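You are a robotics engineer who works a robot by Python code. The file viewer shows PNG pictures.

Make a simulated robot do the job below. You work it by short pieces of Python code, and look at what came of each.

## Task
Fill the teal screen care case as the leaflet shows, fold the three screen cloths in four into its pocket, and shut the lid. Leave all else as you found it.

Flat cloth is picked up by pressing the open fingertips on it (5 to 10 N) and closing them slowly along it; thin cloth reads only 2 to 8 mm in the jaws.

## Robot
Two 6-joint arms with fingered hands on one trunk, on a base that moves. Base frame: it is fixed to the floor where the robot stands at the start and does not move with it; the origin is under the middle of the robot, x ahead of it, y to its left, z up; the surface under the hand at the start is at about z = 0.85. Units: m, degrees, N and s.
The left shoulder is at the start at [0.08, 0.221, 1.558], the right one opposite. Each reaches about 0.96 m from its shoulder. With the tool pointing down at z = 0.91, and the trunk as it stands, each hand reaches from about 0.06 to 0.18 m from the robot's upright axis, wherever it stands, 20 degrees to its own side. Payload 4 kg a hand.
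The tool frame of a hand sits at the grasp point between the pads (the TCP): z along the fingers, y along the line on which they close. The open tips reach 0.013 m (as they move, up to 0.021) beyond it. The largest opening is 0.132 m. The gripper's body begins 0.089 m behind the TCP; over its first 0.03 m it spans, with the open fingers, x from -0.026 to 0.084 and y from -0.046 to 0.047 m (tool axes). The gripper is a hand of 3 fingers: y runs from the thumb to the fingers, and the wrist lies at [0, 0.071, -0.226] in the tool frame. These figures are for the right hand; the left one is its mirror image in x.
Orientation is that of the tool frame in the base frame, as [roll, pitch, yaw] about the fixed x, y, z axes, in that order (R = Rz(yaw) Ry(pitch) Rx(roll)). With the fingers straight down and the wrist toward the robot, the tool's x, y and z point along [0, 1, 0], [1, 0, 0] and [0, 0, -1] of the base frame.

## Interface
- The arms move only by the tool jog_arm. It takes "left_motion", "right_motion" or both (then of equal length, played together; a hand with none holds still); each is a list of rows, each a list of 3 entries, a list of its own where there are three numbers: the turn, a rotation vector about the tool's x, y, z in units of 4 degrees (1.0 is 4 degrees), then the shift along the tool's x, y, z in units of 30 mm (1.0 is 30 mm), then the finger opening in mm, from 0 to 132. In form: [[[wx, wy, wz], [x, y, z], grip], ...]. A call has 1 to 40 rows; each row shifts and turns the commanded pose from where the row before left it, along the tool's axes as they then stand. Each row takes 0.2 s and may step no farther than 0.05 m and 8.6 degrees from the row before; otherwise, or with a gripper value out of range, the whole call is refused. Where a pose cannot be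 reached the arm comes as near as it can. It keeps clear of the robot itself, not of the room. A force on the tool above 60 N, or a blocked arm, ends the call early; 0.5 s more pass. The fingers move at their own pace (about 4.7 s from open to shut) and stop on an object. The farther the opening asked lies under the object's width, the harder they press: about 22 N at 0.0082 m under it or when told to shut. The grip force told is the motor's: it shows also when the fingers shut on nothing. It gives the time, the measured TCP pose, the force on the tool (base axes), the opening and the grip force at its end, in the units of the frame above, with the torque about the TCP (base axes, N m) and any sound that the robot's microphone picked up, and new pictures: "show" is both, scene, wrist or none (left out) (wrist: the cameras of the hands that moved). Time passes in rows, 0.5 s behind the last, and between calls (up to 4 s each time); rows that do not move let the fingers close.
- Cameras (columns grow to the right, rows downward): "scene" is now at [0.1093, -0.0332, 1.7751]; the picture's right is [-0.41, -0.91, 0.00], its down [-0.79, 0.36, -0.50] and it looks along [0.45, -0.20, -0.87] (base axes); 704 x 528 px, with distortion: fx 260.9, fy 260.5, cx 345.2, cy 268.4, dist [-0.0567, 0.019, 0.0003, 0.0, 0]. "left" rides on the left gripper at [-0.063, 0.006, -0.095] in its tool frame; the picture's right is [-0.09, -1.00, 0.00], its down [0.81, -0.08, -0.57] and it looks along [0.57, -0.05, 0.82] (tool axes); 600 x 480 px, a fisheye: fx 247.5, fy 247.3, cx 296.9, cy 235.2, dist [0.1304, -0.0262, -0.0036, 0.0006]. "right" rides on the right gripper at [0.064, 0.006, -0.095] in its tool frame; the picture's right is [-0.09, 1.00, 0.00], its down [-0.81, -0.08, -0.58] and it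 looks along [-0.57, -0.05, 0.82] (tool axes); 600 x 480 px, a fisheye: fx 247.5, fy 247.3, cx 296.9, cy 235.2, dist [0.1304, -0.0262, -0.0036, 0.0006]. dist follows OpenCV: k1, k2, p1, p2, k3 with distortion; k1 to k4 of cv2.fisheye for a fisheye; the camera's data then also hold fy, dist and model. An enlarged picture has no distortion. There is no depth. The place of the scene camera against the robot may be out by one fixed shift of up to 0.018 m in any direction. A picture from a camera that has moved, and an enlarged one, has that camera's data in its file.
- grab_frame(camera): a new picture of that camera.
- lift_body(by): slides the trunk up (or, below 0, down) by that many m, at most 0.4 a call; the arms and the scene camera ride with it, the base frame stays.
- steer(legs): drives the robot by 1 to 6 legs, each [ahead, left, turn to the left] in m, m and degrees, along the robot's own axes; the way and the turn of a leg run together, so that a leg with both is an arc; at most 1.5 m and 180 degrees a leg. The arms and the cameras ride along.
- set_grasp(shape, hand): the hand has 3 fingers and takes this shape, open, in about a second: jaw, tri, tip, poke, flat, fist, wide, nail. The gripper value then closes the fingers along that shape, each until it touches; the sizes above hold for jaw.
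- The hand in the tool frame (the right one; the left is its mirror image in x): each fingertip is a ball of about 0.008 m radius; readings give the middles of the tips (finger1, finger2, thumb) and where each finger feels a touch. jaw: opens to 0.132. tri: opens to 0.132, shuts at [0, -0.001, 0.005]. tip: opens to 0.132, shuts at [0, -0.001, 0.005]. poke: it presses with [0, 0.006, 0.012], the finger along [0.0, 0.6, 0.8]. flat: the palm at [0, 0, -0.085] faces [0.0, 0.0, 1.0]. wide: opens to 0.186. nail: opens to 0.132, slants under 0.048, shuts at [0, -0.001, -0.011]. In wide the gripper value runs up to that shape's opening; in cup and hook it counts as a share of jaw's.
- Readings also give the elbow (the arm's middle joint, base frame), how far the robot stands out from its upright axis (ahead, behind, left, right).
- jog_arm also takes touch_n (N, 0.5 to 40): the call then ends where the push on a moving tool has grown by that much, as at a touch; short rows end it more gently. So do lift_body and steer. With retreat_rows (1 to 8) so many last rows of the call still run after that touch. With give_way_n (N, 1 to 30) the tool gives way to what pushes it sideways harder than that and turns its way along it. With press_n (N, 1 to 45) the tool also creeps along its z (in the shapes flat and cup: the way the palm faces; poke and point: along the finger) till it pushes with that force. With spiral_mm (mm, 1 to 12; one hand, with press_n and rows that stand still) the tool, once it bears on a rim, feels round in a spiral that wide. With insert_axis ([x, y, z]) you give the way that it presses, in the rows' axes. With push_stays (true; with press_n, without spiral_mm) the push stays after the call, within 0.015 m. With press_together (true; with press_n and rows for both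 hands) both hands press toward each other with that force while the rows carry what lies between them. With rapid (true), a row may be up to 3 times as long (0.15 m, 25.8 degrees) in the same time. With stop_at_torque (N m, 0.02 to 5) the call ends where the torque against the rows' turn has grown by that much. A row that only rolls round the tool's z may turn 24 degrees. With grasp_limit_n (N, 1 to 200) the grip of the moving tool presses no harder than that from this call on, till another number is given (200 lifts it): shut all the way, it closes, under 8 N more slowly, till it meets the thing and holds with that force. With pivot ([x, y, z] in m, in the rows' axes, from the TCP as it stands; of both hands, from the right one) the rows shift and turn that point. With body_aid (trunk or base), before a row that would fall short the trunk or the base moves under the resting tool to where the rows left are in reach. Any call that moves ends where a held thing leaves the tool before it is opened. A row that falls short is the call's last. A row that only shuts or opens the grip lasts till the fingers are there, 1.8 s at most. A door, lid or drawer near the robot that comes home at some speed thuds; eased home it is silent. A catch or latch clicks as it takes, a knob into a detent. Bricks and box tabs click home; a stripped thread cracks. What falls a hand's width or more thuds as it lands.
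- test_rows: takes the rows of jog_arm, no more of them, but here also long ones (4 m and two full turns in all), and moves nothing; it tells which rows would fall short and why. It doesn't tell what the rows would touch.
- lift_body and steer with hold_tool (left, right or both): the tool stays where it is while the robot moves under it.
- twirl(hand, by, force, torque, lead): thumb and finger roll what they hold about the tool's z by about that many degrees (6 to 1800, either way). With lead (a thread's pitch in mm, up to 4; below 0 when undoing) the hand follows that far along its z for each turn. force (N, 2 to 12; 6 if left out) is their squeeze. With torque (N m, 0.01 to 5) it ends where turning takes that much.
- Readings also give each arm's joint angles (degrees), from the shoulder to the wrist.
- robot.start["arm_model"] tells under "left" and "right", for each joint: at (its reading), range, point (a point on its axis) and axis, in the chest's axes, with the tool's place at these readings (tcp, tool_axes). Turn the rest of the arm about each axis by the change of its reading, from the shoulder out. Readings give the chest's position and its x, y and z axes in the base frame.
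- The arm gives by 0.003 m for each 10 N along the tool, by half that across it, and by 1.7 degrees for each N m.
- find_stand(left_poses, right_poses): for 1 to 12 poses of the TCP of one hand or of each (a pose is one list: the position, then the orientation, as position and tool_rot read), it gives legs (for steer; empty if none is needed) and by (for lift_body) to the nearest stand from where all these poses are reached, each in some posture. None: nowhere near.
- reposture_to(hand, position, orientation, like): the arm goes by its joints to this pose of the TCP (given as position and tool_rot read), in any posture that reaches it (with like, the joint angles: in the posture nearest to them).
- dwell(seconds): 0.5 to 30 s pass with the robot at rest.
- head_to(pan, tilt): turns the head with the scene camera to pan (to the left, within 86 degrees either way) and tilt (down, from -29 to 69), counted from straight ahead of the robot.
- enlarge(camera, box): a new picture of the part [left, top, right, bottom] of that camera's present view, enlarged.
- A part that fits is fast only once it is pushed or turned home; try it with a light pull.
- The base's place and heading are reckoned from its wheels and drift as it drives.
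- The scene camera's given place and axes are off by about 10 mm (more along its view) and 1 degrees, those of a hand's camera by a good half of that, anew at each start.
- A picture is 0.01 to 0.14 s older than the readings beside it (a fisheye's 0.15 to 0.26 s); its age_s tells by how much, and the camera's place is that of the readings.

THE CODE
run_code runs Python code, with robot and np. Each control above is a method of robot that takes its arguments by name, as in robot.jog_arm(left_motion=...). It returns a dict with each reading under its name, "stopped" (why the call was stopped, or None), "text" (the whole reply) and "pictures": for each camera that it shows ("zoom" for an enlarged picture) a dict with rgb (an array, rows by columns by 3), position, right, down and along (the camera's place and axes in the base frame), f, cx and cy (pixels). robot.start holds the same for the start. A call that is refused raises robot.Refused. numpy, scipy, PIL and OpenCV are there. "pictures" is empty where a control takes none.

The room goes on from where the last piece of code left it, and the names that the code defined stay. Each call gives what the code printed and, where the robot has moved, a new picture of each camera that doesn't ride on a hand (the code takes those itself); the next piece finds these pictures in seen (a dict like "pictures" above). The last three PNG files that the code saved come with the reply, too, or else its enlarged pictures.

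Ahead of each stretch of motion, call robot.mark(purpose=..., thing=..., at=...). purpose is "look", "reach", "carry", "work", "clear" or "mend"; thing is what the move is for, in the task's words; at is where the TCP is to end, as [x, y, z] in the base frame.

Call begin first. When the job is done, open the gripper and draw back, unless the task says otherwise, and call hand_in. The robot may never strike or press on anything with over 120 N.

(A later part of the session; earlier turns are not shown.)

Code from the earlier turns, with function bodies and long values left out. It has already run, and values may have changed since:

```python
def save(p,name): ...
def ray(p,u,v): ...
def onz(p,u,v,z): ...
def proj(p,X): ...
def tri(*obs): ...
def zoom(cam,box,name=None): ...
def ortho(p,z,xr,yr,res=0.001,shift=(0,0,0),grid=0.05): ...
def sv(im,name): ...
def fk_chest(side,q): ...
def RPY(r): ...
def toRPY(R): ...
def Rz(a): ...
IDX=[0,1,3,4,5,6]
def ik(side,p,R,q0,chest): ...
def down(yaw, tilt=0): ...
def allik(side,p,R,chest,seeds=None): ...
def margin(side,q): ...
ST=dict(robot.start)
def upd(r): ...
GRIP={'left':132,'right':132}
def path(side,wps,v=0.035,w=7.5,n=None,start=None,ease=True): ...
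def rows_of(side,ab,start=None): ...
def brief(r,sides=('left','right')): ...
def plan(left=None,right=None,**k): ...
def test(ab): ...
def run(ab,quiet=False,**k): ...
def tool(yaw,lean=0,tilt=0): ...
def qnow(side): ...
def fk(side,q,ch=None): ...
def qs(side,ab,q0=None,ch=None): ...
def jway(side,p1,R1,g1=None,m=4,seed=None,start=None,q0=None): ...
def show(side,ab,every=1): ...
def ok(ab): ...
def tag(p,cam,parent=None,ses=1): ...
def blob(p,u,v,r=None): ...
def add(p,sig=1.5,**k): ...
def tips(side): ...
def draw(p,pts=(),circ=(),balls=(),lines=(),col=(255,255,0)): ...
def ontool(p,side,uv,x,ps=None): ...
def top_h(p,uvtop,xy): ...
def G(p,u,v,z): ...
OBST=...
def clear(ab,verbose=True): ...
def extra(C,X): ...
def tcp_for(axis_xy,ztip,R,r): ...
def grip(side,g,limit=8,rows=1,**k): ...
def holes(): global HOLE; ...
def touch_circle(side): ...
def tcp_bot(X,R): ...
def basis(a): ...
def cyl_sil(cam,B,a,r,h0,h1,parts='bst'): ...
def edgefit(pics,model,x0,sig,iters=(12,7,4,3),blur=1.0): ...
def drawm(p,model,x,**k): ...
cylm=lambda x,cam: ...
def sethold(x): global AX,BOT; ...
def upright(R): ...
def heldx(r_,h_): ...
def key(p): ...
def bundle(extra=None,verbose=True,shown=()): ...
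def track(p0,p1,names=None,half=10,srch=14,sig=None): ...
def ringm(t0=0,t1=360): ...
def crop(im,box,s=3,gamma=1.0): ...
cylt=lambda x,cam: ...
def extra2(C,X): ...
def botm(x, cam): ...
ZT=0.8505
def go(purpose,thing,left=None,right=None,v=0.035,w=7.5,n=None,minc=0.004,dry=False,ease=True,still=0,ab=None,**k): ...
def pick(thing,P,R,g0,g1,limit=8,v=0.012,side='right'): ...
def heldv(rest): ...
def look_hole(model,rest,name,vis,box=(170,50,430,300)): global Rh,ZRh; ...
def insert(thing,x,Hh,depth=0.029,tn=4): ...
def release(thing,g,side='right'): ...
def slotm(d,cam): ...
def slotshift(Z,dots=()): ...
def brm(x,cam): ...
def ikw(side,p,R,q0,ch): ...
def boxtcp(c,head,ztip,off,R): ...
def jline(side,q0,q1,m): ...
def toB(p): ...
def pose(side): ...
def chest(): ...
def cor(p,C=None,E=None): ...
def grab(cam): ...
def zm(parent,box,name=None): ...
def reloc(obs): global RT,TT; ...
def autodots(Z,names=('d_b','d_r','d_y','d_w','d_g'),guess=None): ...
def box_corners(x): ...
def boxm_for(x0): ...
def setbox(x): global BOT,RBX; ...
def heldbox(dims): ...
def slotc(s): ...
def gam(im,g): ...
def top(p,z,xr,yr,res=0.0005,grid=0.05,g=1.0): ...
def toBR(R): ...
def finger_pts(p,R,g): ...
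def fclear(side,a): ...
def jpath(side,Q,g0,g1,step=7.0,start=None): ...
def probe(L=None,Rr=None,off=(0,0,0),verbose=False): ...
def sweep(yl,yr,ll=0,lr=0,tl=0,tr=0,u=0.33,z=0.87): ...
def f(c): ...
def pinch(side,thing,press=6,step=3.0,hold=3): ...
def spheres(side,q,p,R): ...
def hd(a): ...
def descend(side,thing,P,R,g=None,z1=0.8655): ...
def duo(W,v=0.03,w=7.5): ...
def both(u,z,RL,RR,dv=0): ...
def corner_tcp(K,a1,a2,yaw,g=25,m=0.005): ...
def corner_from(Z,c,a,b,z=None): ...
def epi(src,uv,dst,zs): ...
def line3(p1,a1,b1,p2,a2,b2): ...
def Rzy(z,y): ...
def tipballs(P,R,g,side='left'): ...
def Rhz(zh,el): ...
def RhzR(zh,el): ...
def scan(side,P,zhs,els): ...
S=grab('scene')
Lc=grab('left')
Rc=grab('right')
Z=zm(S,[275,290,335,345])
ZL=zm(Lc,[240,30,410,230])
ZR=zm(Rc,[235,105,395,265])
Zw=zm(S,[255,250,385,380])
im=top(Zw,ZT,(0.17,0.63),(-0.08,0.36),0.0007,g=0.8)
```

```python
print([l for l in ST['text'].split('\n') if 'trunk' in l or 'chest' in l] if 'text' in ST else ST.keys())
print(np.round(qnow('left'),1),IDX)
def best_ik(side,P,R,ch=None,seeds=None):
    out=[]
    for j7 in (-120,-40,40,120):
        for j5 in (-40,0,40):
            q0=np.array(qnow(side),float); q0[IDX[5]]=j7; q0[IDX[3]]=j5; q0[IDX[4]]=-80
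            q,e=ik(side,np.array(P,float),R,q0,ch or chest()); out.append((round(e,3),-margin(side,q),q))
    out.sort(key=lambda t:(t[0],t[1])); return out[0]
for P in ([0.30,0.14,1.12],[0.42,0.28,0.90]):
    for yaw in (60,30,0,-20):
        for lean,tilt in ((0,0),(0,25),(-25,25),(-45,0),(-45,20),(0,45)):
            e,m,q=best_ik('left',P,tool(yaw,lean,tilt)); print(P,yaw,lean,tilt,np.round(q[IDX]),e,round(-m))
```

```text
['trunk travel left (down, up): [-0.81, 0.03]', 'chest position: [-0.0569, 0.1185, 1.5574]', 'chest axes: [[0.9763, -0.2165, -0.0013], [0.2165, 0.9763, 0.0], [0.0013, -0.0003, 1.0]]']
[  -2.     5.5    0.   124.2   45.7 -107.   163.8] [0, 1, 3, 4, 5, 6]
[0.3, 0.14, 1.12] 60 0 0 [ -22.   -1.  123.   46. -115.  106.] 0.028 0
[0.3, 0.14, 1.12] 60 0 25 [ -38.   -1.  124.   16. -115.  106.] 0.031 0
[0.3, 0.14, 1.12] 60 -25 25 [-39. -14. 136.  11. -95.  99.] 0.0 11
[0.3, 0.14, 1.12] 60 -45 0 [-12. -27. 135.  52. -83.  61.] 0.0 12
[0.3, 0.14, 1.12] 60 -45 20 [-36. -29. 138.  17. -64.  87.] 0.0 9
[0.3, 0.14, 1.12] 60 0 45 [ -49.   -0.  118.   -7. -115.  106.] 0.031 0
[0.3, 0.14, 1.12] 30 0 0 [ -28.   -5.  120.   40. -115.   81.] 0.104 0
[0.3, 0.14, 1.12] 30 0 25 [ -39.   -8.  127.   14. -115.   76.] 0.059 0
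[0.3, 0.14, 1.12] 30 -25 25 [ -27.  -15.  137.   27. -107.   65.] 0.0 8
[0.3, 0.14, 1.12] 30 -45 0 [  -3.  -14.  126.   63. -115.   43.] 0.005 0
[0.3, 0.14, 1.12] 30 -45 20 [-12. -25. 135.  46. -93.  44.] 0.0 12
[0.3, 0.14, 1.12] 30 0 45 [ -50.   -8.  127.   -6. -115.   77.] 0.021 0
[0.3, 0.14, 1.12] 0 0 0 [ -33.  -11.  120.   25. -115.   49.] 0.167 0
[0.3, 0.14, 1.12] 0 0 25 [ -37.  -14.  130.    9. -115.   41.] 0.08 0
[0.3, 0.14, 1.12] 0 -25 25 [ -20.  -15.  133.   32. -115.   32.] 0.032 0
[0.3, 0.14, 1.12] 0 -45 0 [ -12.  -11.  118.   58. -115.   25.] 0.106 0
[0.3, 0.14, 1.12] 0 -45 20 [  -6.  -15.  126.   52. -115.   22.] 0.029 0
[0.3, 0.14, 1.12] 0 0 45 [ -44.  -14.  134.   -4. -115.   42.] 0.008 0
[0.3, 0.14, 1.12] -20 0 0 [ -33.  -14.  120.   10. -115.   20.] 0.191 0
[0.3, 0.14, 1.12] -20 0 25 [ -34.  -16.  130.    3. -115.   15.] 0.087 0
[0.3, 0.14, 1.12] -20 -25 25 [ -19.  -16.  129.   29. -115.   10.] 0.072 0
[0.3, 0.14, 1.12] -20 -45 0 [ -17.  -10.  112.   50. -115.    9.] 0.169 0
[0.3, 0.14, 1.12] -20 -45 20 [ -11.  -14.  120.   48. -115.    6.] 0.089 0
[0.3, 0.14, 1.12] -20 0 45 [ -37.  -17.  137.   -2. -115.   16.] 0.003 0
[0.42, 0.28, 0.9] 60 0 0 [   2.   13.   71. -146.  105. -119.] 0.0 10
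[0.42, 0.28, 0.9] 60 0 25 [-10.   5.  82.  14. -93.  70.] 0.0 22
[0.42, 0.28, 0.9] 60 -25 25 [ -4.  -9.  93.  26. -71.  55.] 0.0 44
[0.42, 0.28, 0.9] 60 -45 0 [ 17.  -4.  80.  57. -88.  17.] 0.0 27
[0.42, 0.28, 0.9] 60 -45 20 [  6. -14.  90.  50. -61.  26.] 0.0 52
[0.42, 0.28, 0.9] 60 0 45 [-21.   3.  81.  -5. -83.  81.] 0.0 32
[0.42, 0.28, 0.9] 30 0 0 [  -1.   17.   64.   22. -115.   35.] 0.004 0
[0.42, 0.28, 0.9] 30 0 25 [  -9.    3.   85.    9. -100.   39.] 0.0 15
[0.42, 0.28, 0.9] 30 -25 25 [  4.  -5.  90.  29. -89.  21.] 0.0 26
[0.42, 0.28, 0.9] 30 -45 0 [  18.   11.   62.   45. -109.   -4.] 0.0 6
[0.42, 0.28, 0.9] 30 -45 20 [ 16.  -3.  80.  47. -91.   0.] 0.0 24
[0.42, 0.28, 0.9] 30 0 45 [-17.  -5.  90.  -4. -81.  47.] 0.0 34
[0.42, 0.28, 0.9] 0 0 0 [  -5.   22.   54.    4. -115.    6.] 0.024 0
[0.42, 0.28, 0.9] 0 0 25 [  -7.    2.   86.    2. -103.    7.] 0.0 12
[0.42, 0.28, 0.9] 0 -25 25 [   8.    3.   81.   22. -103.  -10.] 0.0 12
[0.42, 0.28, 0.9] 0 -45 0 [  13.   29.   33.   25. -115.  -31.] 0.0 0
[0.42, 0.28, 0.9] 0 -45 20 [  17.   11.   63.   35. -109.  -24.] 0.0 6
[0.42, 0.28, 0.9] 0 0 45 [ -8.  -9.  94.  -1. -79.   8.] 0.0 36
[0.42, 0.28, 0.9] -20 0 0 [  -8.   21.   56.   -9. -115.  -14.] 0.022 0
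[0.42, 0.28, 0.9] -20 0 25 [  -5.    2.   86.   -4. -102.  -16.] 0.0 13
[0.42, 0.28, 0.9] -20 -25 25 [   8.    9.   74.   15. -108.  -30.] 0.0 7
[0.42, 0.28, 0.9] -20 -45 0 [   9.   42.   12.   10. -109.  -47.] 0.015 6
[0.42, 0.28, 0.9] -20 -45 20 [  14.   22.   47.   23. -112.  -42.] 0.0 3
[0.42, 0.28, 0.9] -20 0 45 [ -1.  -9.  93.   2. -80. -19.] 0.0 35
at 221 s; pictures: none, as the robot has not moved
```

```python
RL1=tool(-10,0,50)
for P in ([0.27,0.11,1.125],[0.29,0.12,1.125],[0.25,0.10,1.11]):
    q0=np.array(qnow('left'),float); q0[IDX]=[-37,-17,137,-2,-110,20]
    q,e=ik('left',np.array(P),RL1,q0,chest()); print(P,np.round(q[IDX]),round(e,4),margin('left',q))
    W=jway('left',np.array(P),RL1,m=6,seed=q)
    print([w[0].round(3).tolist() for w in W]); print(probe(L=[(w[0],w[1]) for w in W]))
```

```text
[0.27, 0.11, 1.125] [ -53.  -17.  137.   -7. -112.   40.] 0.0 2.958424037432607
[[0.33, 0.195, 1.138], [0.325, 0.19, 1.119], [0.321, 0.179, 1.113], [0.314, 0.16, 1.115], [0.297, 0.135, 1.12], [0.27, 0.11, 1.125]]
ok
[0.29, 0.12, 1.125] [ -48.  -17.  136.   -7. -112.   35.] 0.0 3.3039487804748404
[[0.335, 0.2, 1.138], [0.334, 0.198, 1.12], [0.334, 0.189, 1.115], [0.329, 0.171, 1.117], [0.316, 0.146, 1.122], [0.29, 0.12, 1.125]]
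ok
[0.25, 0.1, 1.11] [ -58.  -19.  135.   -8. -110.   45.] 0.0 5.3849236056096
[[0.327, 0.189, 1.135], [0.317, 0.18, 1.113], [0.309, 0.167, 1.104], [0.297, 0.148, 1.103], [0.279, 0.124, 1.106], [0.25, 0.1, 1.11]]
ok
at 221 s; pictures: scene
```

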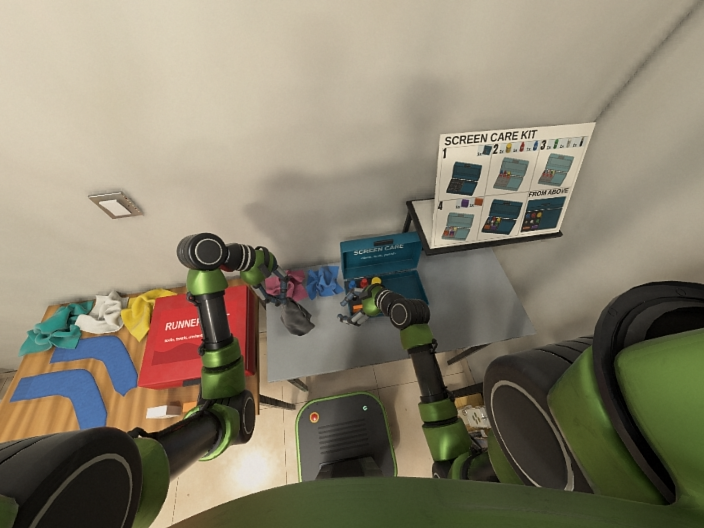

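```python
RL1=tool(-10,0,52)
q0=np.array(qnow('left'),float); q0[IDX]=[-53,-17,137,-7,-112,40]
W=jway('left',np.array([0.27,0.11,1.125]),RL1,m=6,seed=q0)
W=[(np.r_[w[0][:2],max(w[0][2],1.126)],w[1],w[2]) for w in W]
r=go('carry','black screen cloth',left=W,right=[([0.36,-0.02,1.05],tool(175,-32),32)],v=0.025,still=5)
S=grab('scene'); Z=zm(S,[265,270,385,390]); Lc=grab('left'); Rc=grab('right')
sv(gam(Z['rgb'],0.7),'a.png'); sv(gam(Lc['rgb'],0.7),'b.png'); sv(gam(Rc['rgb'],0.7),'c.png')
```

```text
left end q [ -54.  -19.  137.   -9. -110.   41.] min margin 4 ikerr 0.0000
right end q [   3.  -15.  121.   26.  -63. -169.] min margin 3 ikerr 0.0000
{}
t 227.1 stopped: None chest z 1.5573 []
  left [0.2697 0.1103 1.1263] err [-0.3  0.3  0.3] [-0.2  0.  -0. ] F [-0.2  1.7  0.7] w 0.0 gf 21.9
  right [ 0.3602 -0.0201  1.0498] err [ 0.2 -0.1 -0.2] [0.2 0.2 0.2] F [-0.4  0.2  0.9] w 0.03 gf 0.0
at 227 s; pictures: scene, a.png, b.png, c.png
```

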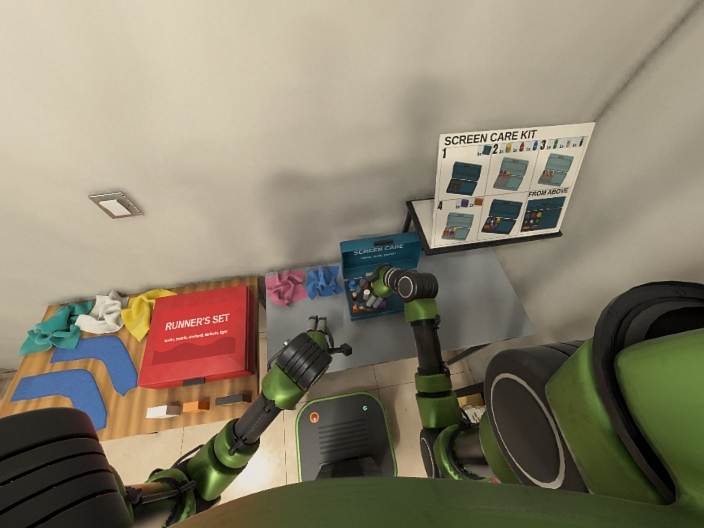

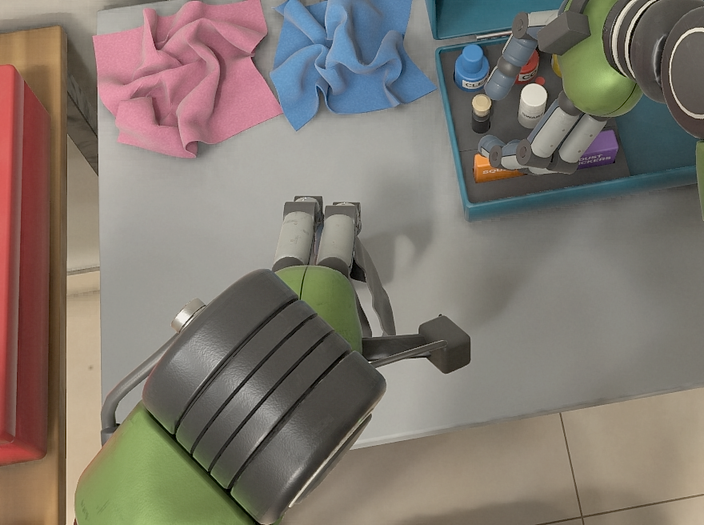

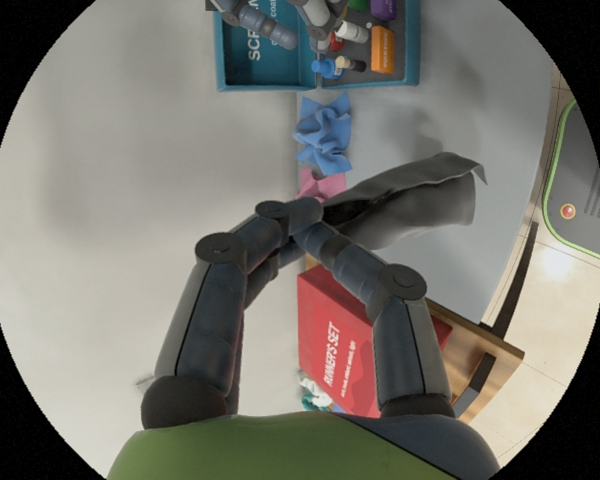

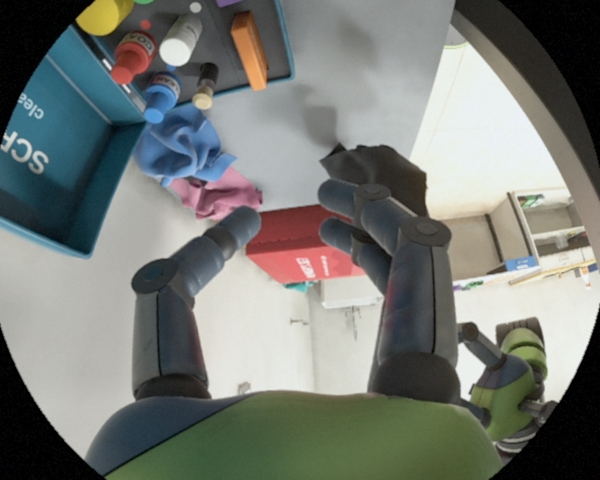

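```python
ZL=zm(Lc,[310,110,510,290]); ZR=zm(Rc,[310,120,450,260]); Z=zm(S,[310,305,350,345])
sv(gam(Z['rgb'],0.7),'a.png'); sv(gam(ZL['rgb'],0.6),'b.png'); sv(gam(ZR['rgb'],0.5),'c.png')
print(cor(ZL)['position'],cor(ZR)['position'])
```

```text
[0.1821 0.0528 1.1989] [ 0.3424 -0.1337  1.1053]
at 228 s; pictures: a.png, b.png, c.png
```

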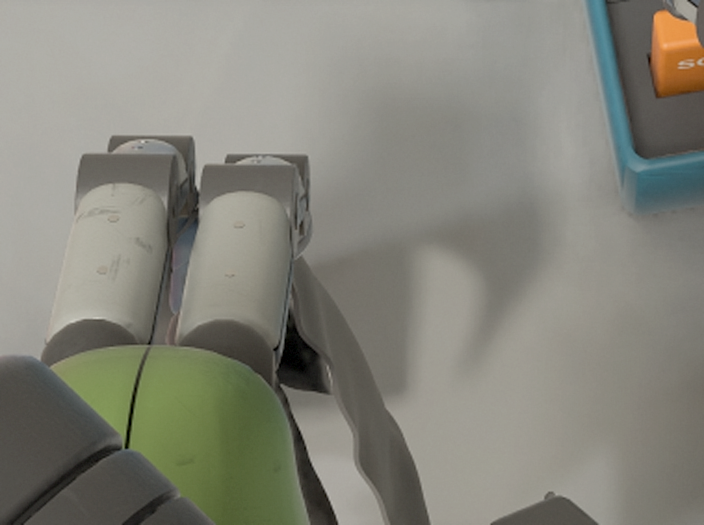

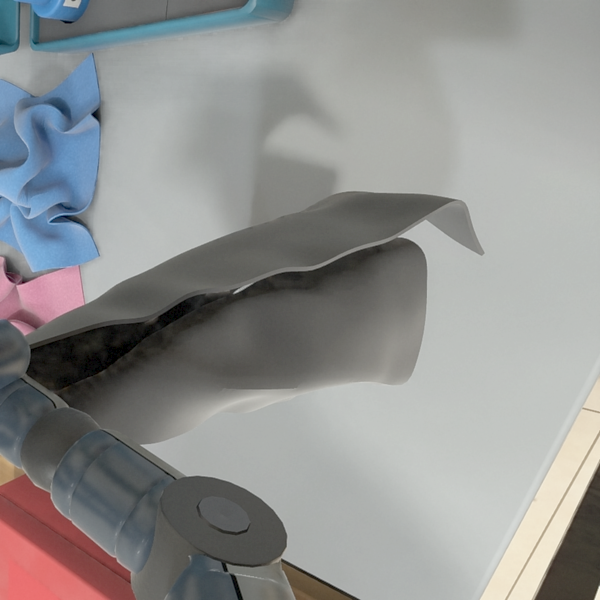

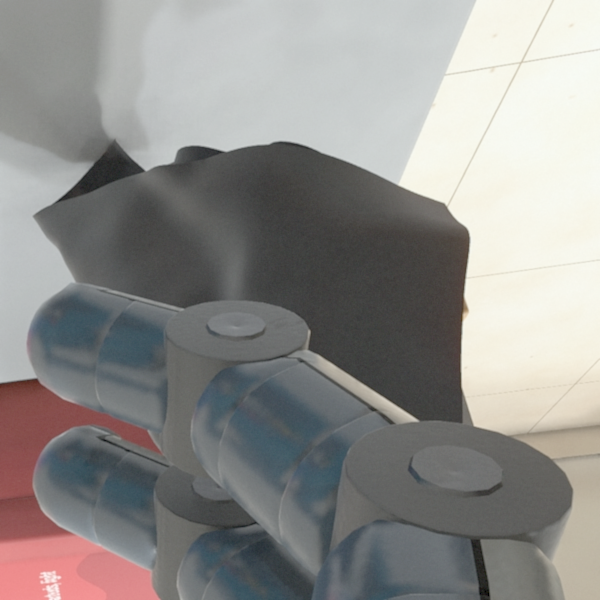

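```python
for n,a,b in (('k1 curl',(463,203),(447,205)),('k1 curl b',(463,203),(468,235)),('low',(345,192),(275,143)),('low b',(345,192),(150,172)),('low c',(345,192),(35,215))):
    print(n,tri((cor(ZL),*a),(cor(ZR),*b)))
print('tip',[np.round(x,3) for x in epi(ZL,(483,253),None,[0.96,0.94,0.92])])
print('U1',[np.round(x,3) for x in epi(ZL,(420,245),None,[0.96,0.94,0.92])])
print('U2',[np.round(x,3) for x in epi(ZL,(405,382),None,[0.96,0.94,0.92])])
print('k2',[np.round(x,3) for x in epi(ZR,(113,141),None,[0.88,0.87,0.86])])
print('pt',[np.round(x,3) for x in epi(ZR,(35,215),None,[0.93,0.91,0.89])])
```

```text
k1 curl (array([0.2342, 0.0766, 0.9515]), [0.0, 0.0])
k1 curl b (array([0.232 , 0.0756, 0.9623]), [0.0001, 0.0001])
low (array([0.276 , 0.0764, 0.9255]), [0.0035, 0.0035])
low b (array([0.2956, 0.0852, 0.9104]), [0.0116, 0.0116])
low c (array([0.315 , 0.0893, 0.9077]), [0.0291, 0.0291])
tip [array([0.223, 0.09 , 0.96 ]), array([0.226, 0.093, 0.94 ]), array([0.23 , 0.096, 0.92 ])]
U1 [array([0.24, 0.09, 0.96]), array([0.244, 0.093, 0.94 ]), array([0.249, 0.096, 0.92 ])]
U2 [array([0.23 , 0.137, 0.96 ]), array([0.234, 0.144, 0.94 ]), array([0.238, 0.151, 0.92 ])]
k2 [array([0.312, 0.112, 0.88 ]), array([0.311, 0.123, 0.87 ]), array([0.309, 0.134, 0.86 ])]
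pt [array([0.341, 0.082, 0.93 ]), array([0.341, 0.107, 0.91 ]), array([0.341, 0.132, 0.89 ])]
at 228 s; pictures: none, as the robot has not moved
```

```python
RL2=tool(15,0,48)
Wl=[([0.36,0.125,1.15],tool(3,0,50),None),([0.42,0.13,1.16],RL2,None)]
Wr=[([0.32,-0.015,1.03],RhzR(55,42),28),([0.32,0.075,1.0],RhzR(10,20),26)]
r=go('reach','black screen cloth',left=Wl,right=Wr,v=0.022,still=5)
S=grab('scene'); Z=zm(S,[265,270,385,390]); Lc=grab('left'); Rc=grab('right')
sv(gam(Z['rgb'],0.7),'a.png'); sv(gam(Lc['rgb'],0.7),'b.png'); sv(gam(Rc['rgb'],0.7),'c.png')
```

```text
left end q [ -37.    4.  120.   -8. -115.   48.] min margin 0 ikerr 0.0230
right end q [-66. -18.  95. -73. -94.   1.] min margin 5 ikerr 0.0000
{}
left hand would fall short: row 6, 8, 10, 12 (row 6: joint 5 at its end (1 is at the shoulder); short by 0.007 m and 1.0 degrees; no clear posture reaches the last pose from here; it does with the base -0.141 m ahead and 0.141 to the left; it does with the tool turned by [1.0, -15.0, 0.0] degrees about the base axes; with body_aid the robot looks for a place from which the rows are in reach)
left fingertips at the last pose, as now bent (base frame): [[0.437, 0.024, 1.156], [0.44, 0.049, 1.159], [0.434, 0.036, 1.156]]
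right fingertips at the last pose, as now bent (base frame): [[0.326, 0.027, 0.987], [0.335, 0.027, 1.009], [0.326, -0.02, 0.999]]
NOT RUN 0.081 18
at 228 s; pictures: scene, a.png, b.png, c.png
```

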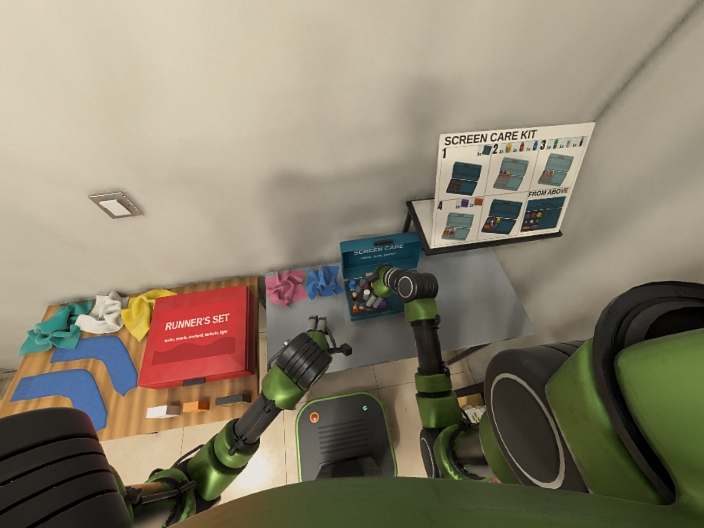

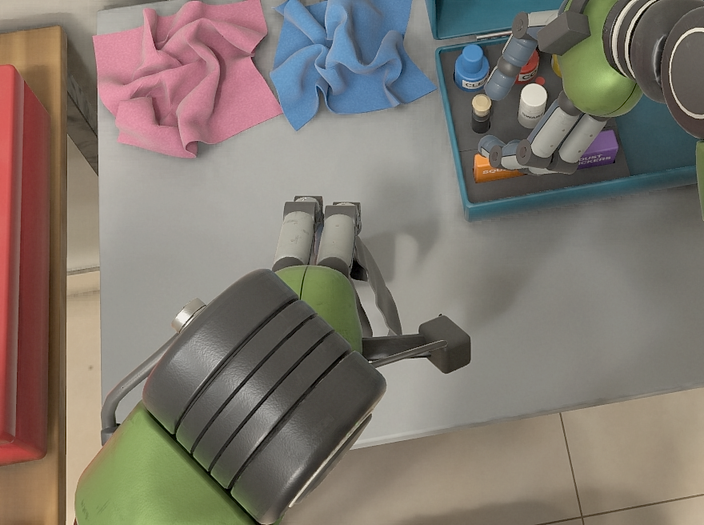

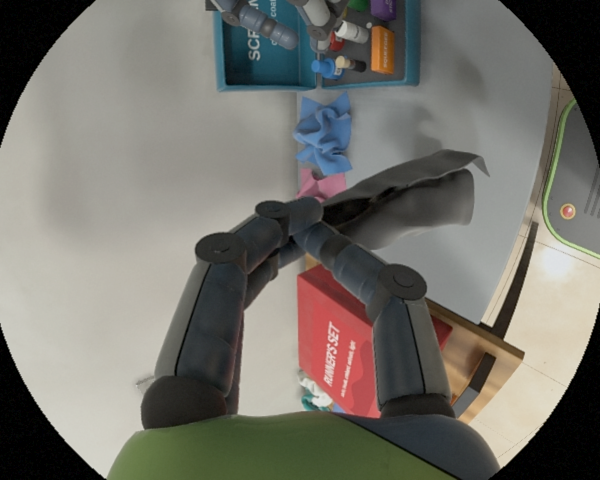

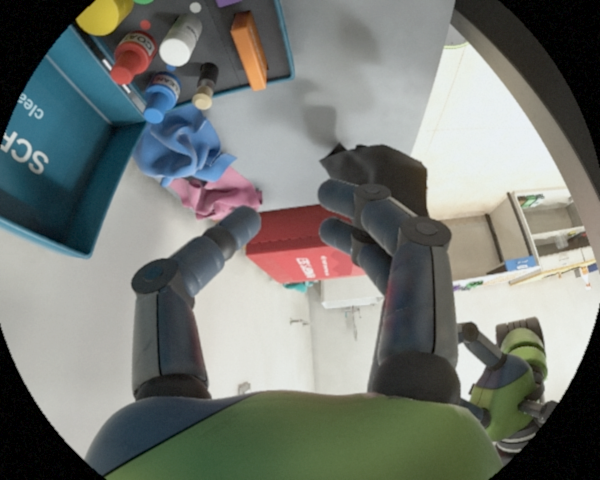

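```python
RL2=tool(12,0,62)
Wl=[([0.35,0.125,1.14],tool(2,0,58),None),([0.41,0.13,1.145],RL2,None)]
for zh,el in ((10,20),(20,25),(30,30),(10,35)):
    Wr=[([0.32,-0.015,1.03],RhzR(55,45),28),([0.315,0.07,0.99],RhzR(zh,el),26)]
    ab=plan(left=Wl,right=Wr,v=0.022)
    Q,E=qs('right',ab['right']); print(zh,el); print(np.round(np.array(Q)[::3][:,IDX]).astype(int).tolist(),np.round(Q[-1][IDX])); print(clear(ab),ok(ab))
```

```text
10 20
[[3, -17, 121, 25, -60, -166], [0, -30, 124, 13, -40, -141], [-20, -36, 120, -47, -31, -64], [-54, -30, 108, -74, -72, -13], [-67, -18, 94, -73, -94, 3]] [-67. -18.  94. -73. -94.   3.]
left end q [ -43.   -3.  122.  -18. -105.   48.] min margin 5 ikerr 0.0000
right end q [-67. -18.  94. -73. -94.   3.] min margin 6 ikerr 0.0000
{}
0.085 True
20 25
[[3, -17, 121, 25, -60, -167], [0, -30, 124, 14, -41, -143], [-17, -36, 120, -39, -30, -74], [-53, -29, 108, -72, -68, -16]] [-62. -24. 101. -73. -81.  -6.]
left end q [ -43.   -3.  122.  -18. -105.   48.] min margin 5 ikerr 0.0000
right end q [-62. -24. 101. -73. -81.  -6.] min margin 5 ikerr 0.0000
{}
0.084 True
30 30
[[3, -17, 121, 25, -60, -167], [0, -29, 124, 14, -41, -144], [-16, -35, 120, -33, -29, -80], [-50, -29, 108, -69, -61, -21]] [-54. -28. 106. -70. -65. -18.]
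left end q [ -43.   -3.  122.  -18. -105.   48.] min margin 6 ikerr 0.0000
right end q [-54. -28. 106. -70. -65. -18.] min margin 5 ikerr 0.0000
{}
0.082 True
10 35
[[3, -17, 121, 25, -60, -166], [-1, -30, 124, 12, -39, -140], [-25, -35, 121, -47, -41, -63], [-56, -25, 109, -64, -83, -24]] [-62. -18. 103. -63. -94. -16.]
left end q [ -43.   -3.  122.  -18. -105.   48.] min margin 5 ikerr 0.0000
right end q [-62. -18. 103. -63. -94. -16.] min margin 6 ikerr 0.0000
{}
0.051 True
at 228 s; pictures: scene
```

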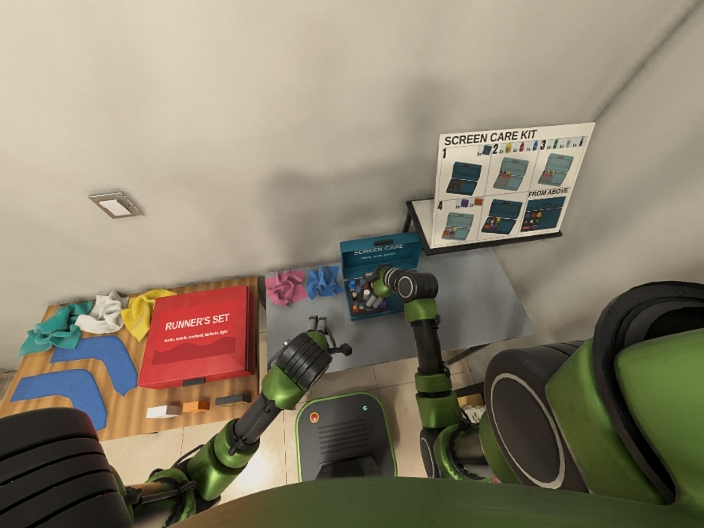

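```python
Wr=[([0.32,-0.015,1.03],RhzR(55,45),28),([0.312,0.07,0.99],RhzR(10,20),26)]
r=go('reach','black screen cloth',left=Wl,right=Wr,v=0.022,w=6.5,still=5)
S=grab('scene'); Z=zm(S,[265,270,385,390]); Lc=grab('left'); Rc=grab('right')
sv(gam(Z['rgb'],0.7),'a.png'); sv(gam(Lc['rgb'],0.7),'b.png'); sv(gam(Rc['rgb'],0.7),'c.png')
```

```text
left end q [ -43.   -3.  122.  -18. -105.   48.] min margin 5 ikerr 0.0000
right end q [-68. -19.  94. -73. -95.   3.] min margin 5 ikerr 0.0000
{}
t 232.0 stopped: None chest z 1.5573 []
  left [0.41   0.1296 1.1451] err [-0.  -0.4  0.1] [-0.  -0.3 -0.1] F [-0.1  1.   1.1] w 0.0 gf 21.6
  right [0.3117 0.069  0.9904] err [-0.3 -1.   0.4] [-0.2  0.2 -0.1] F [ 0.7 -0.5  2. ] w 0.0264 gf 0.0
at 232 s; pictures: scene, a.png, b.png, c.png
```

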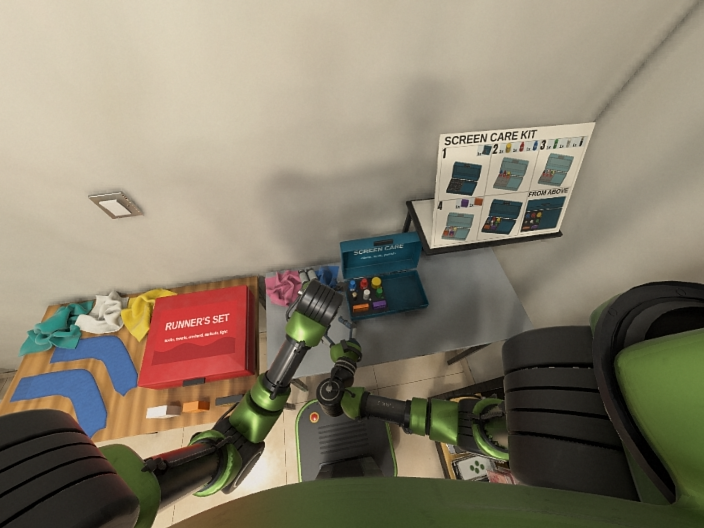

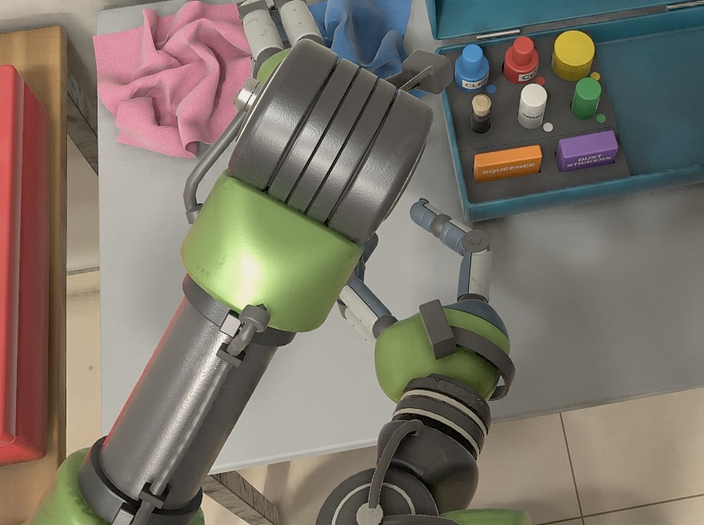

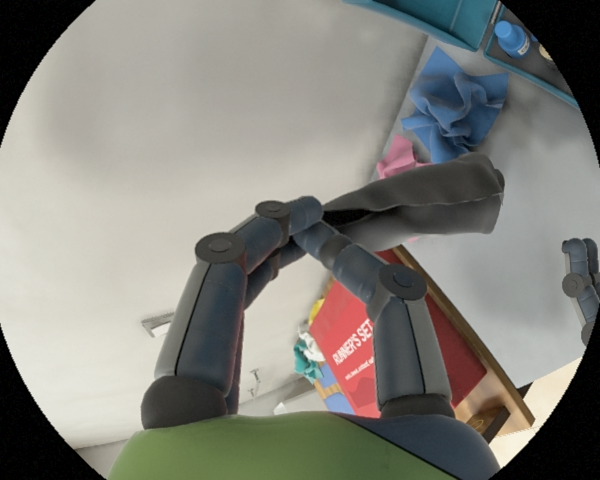

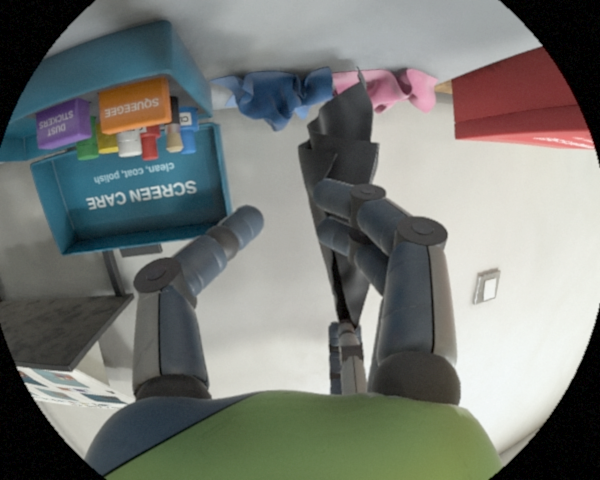

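```python
Lc=grab('left'); Rc=grab('right')
ZL=zm(Lc,[420,135,530,245]); ZR=zm(Rc,[280,100,390,210])
sv(gam(ZL['rgb'],0.6),'a.png'); sv(gam(ZR['rgb'],0.5),'b.png')
print(cor(ZL)['position'],cor(ZR)['position'])
```

```text
[0.3383 0.0409 1.2027] [0.1875 0.0557 0.9644]
at 233 s; pictures: a.png, b.png
```

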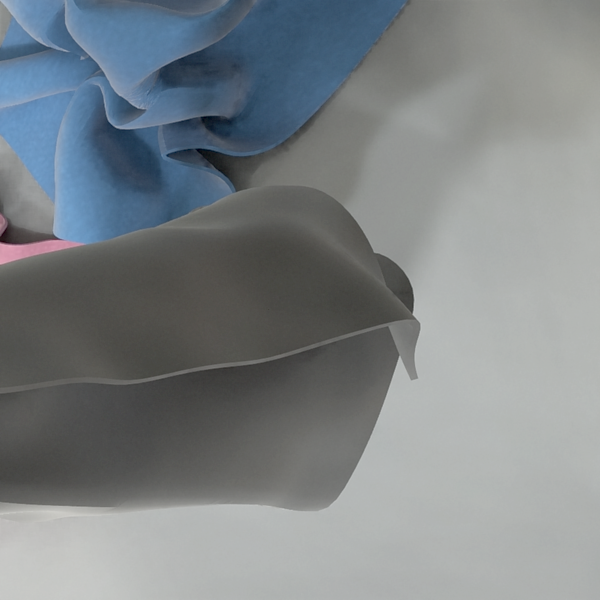

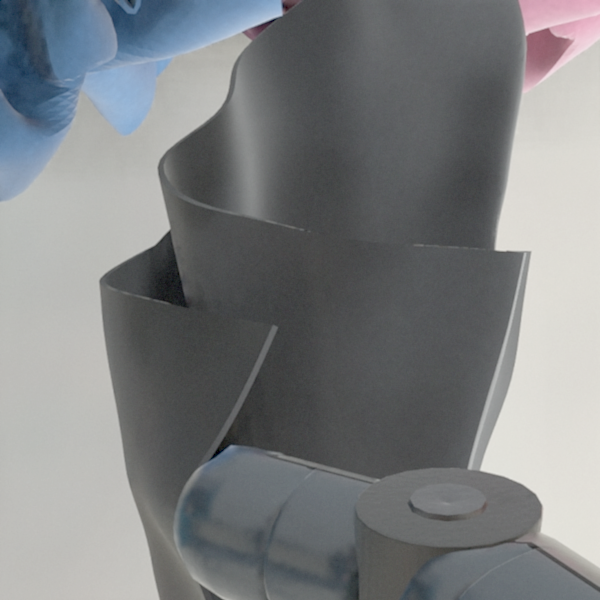

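```python
PTS={}
for n,a,b in (('k1',(416,379),(275,325)),('k1bend',(418,322),(103,280)),('U',(385,255),(163,170)),('U2',(412,300),(215,205)),('k3',(333,505),(528,252)),('mid',(385,385),(350,238)),('k1edge',(385,327),(205,460))):
    PTS[n],e=tri((cor(ZL),*a),(cor(ZR),*b)); print(n,PTS[n],e)
```

```text
k1 [0.3789 0.1137 0.9554] [0.001, 0.001]
k1bend [0.3895 0.0973 0.9477] [0.0078, 0.0078]
U [0.4084 0.1034 0.9269] [0.0015, 0.0015]
U2 [0.3951 0.1078 0.9348] [0.0024, 0.0024]
k3 [0.3703 0.1498 0.9477] [0.0025, 0.0025]
mid [0.3834 0.1249 0.9423] [0.004, 0.004]
k1edge [0.3864 0.1029 0.9756] [0.0011, 0.0011]
at 233 s; pictures: none, as the robot has not moved
```

```python
ZR2=zm(Rc,[345,125,405,185]); ZR3=zm(Rc,[280,50,420,340]); ZL2=zm(Lc,[320,130,520,280])
sv(gam(ZR2['rgb'],0.5),'a.png'); sv(gam(ZR3['rgb'],0.5),'b.png'); sv(gam(ZL2['rgb'],0.6),'c.png')
```

```text
at 233 s; pictures: a.png, b.png, c.png
```

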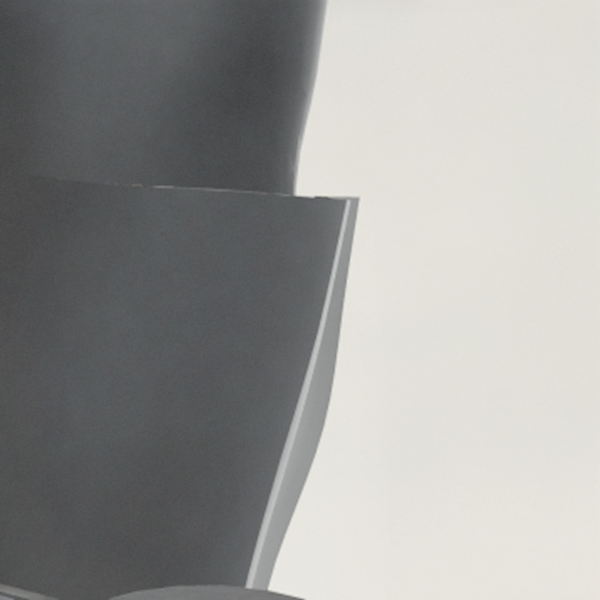

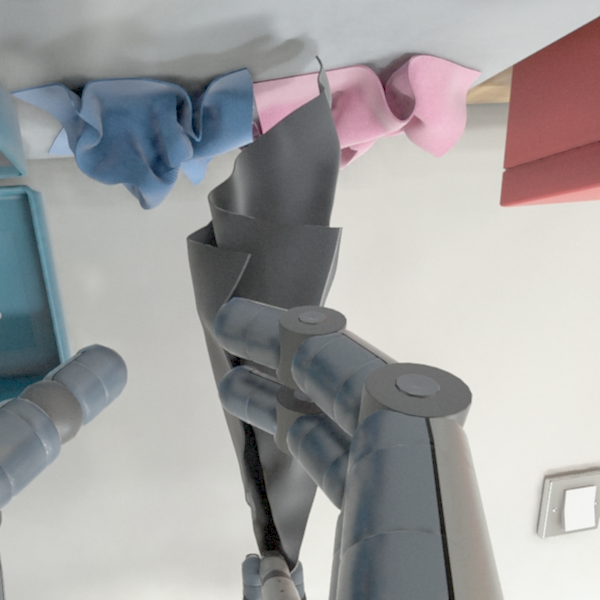

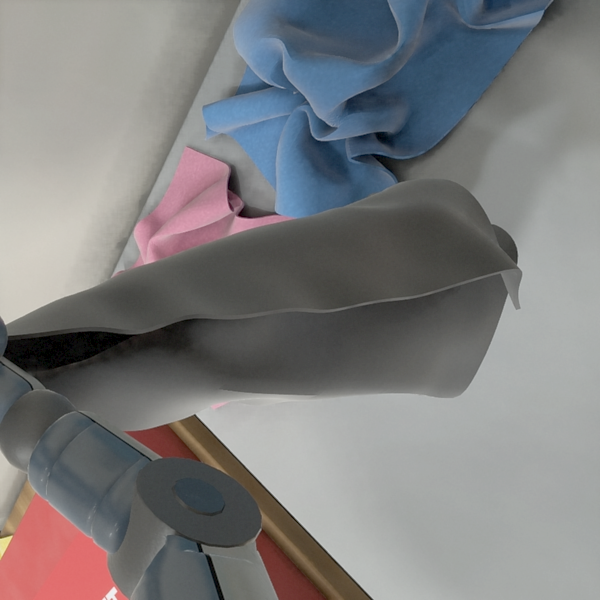

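```python
RK=RhzR(-2,12); T=PTS['k1']
PK=np.array([0.392,0.107,0.962])
W=[(PK-0.04*RK[:,2],RK,32),(PK,RK,32)]
ab=plan(right=W,v=0.012); ab['left']=[(pose('left')[0],pose('left')[1],0)]*len(ab['right'])
print(clear(ab),ok(ab))
ZL=zm(Lc,[420,135,530,245])
sv(draw({**ZL,'rgb':gam(ZL['rgb'],0.6)},pts=[T,PK],balls=tipballs(PK,RK,32)),'a.png'); sv(draw({**ZR,'rgb':gam(ZR['rgb'],0.5)},pts=[T,PK],balls=tipballs(PK,RK,32)),'b.png')
```

```text
right end q [-60.   2.  63. -76. -98.  18.] min margin 12 ikerr 0.0000
left end q [ -43.   -3.  122.  -19. -105.   48.] min margin 10 ikerr 0.0000
{('right', 'table'): (0.042, 'cam', 10)}
0.042 True
at 233 s; pictures: scene, a.png, b.png
```

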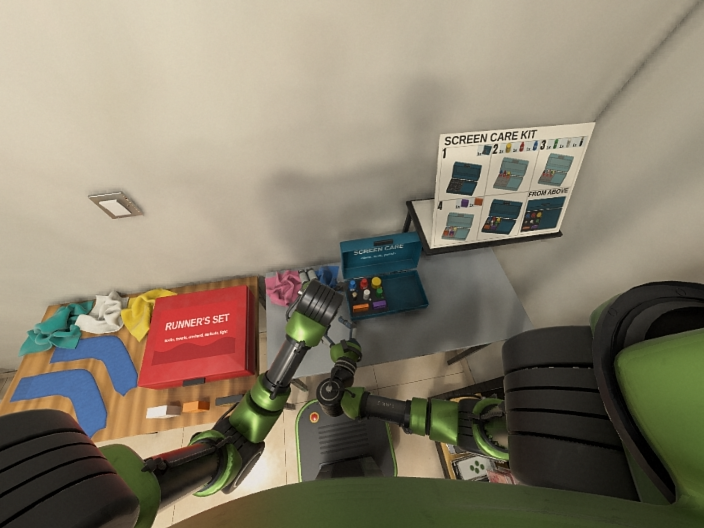

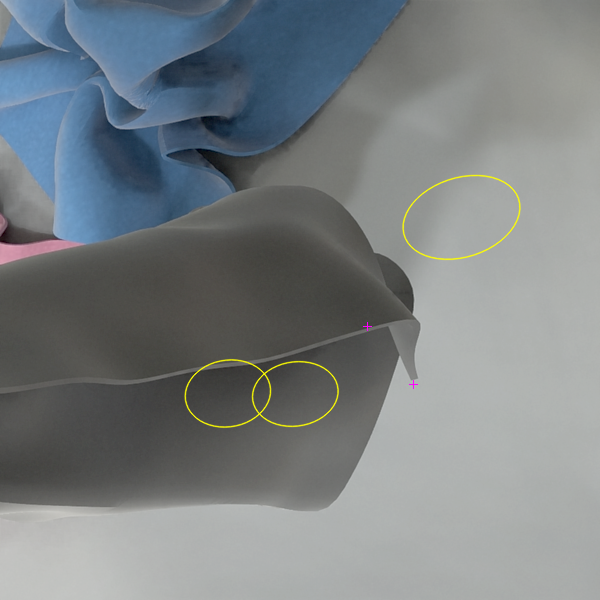

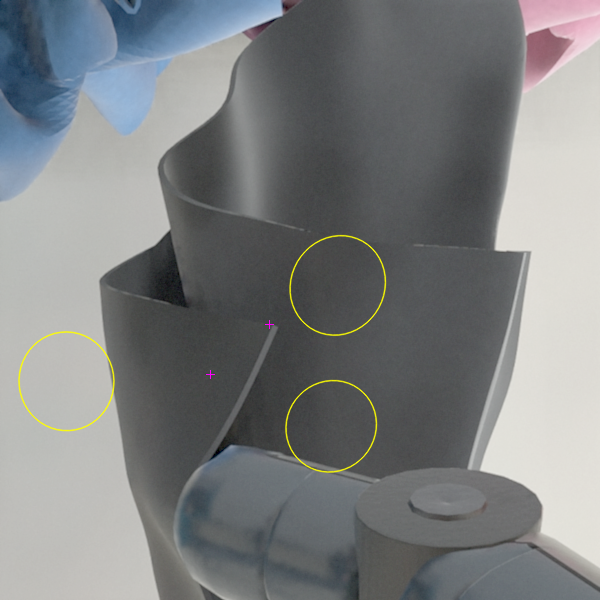

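```python
PK=np.array([0.392,0.1075,0.963])
r=go('reach','black screen cloth',right=[(PK-0.04*RK[:,2],RK,32),(PK,RK,32)],v=0.012,still=3)
Lc=grab('left'); Rc=grab('right')
ZL=zm(Lc,[430,130,560,260]); ZR=zm(Rc,[220,120,380,280])
sv(gam(ZL['rgb'],0.6),'a.png'); sv(gam(ZR['rgb'],0.5),'b.png')
```

```text
right end q [-60.   2.  63. -76. -98.  18.] min margin 12 ikerr 0.0000
{('right', 'table'): (0.043, 'cam', 10)}
t 235.3 stopped: None chest z 1.5574 []
  right [0.3932 0.108  0.9629] err [ 1.2  0.5 -0.1] [ 0.1 -0.3  0.1] F [ 1.  -0.5  1.5] w 0.0307 gf 0.1
at 235 s; pictures: scene, a.png, b.png
```

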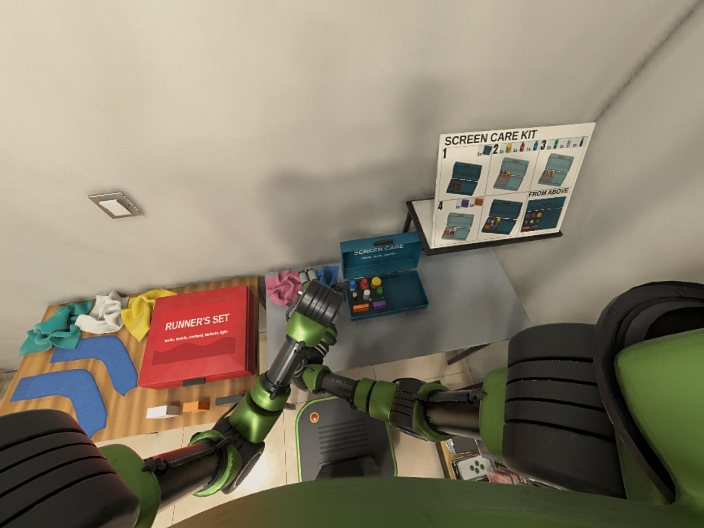

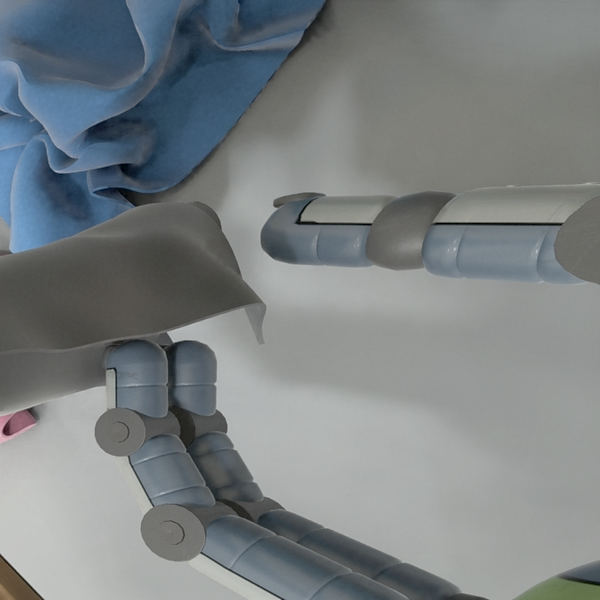

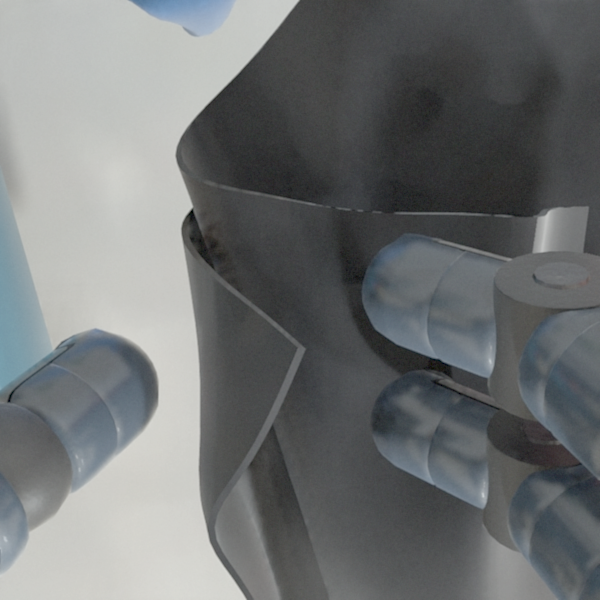

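```python
p,R=pose('right')
for n,a,b in (('k1',(262,345),(303,348)),('bend',(262,303),(215,285)),('edge',(245,305),(225,495)),('edge2',(200,322),(212,545)),('U',(215,212),(180,160))):
    X,e=tri((cor(ZL),*a),(cor(ZR),*b)); print(n,X,e,R.T@(X-p))
print((tips('right')-p)@R)
```

```text
k1 [0.3843 0.1138 0.9542] [0.0013, 0.0013] [ 0.0104  0.0055 -0.007 ]
bend [0.3941 0.1038 0.9476] [0.0009, 0.0009] [ 0.0148 -0.0041  0.0041]
edge [0.39   0.1002 0.9785] [0.0008, 0.0008] [-0.0147 -0.0078 -0.006 ]
edge2 [0.3919 0.1013 0.9895] [0.0039, 0.0039] [-0.0258 -0.0067 -0.0064]
U [0.4277 0.0937 0.933 ] [0.0011, 0.0011] [ 0.0221 -0.0132  0.0403]
[[ 0.0116  0.0244  0.0053]
 [-0.0122  0.0241  0.0061]
 [ 0.0002 -0.0251  0.005 ]]
at 235 s; pictures: none, as the robot has not moved
```

```python
robot.mark(purpose='work',thing='black screen cloth',at=toB(p+R@np.array([0.002,-0.006,0.003])))
rows=[[[0,0,0],[0.002/7/0.03,-0.006/7/0.03,0.003/7/0.03],float(g)] for g in (27,22,17,12,8,4,0)]+[[[0,0,0],[0,0,0],0.0]]*4
r=upd(robot.jog_arm(right_motion=rows,grasp_limit_n=25)); GRIP['right']=0
print(r['stopped'],r['right_grip_width'],r['right_finger_force'],r.get('right_touch'))
Lc=grab('left'); Rc=grab('right')
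ZL=zm(Lc,[430,130,560,260]); ZR=zm(Rc,[220,120,380,280])
sv(gam(ZL['rgb'],0.6),'a.png'); sv(gam(ZR['rgb'],0.5),'b.png')
```

```text
None 0.004 21.4 None
at 238 s; pictures: scene, a.png, b.png
```

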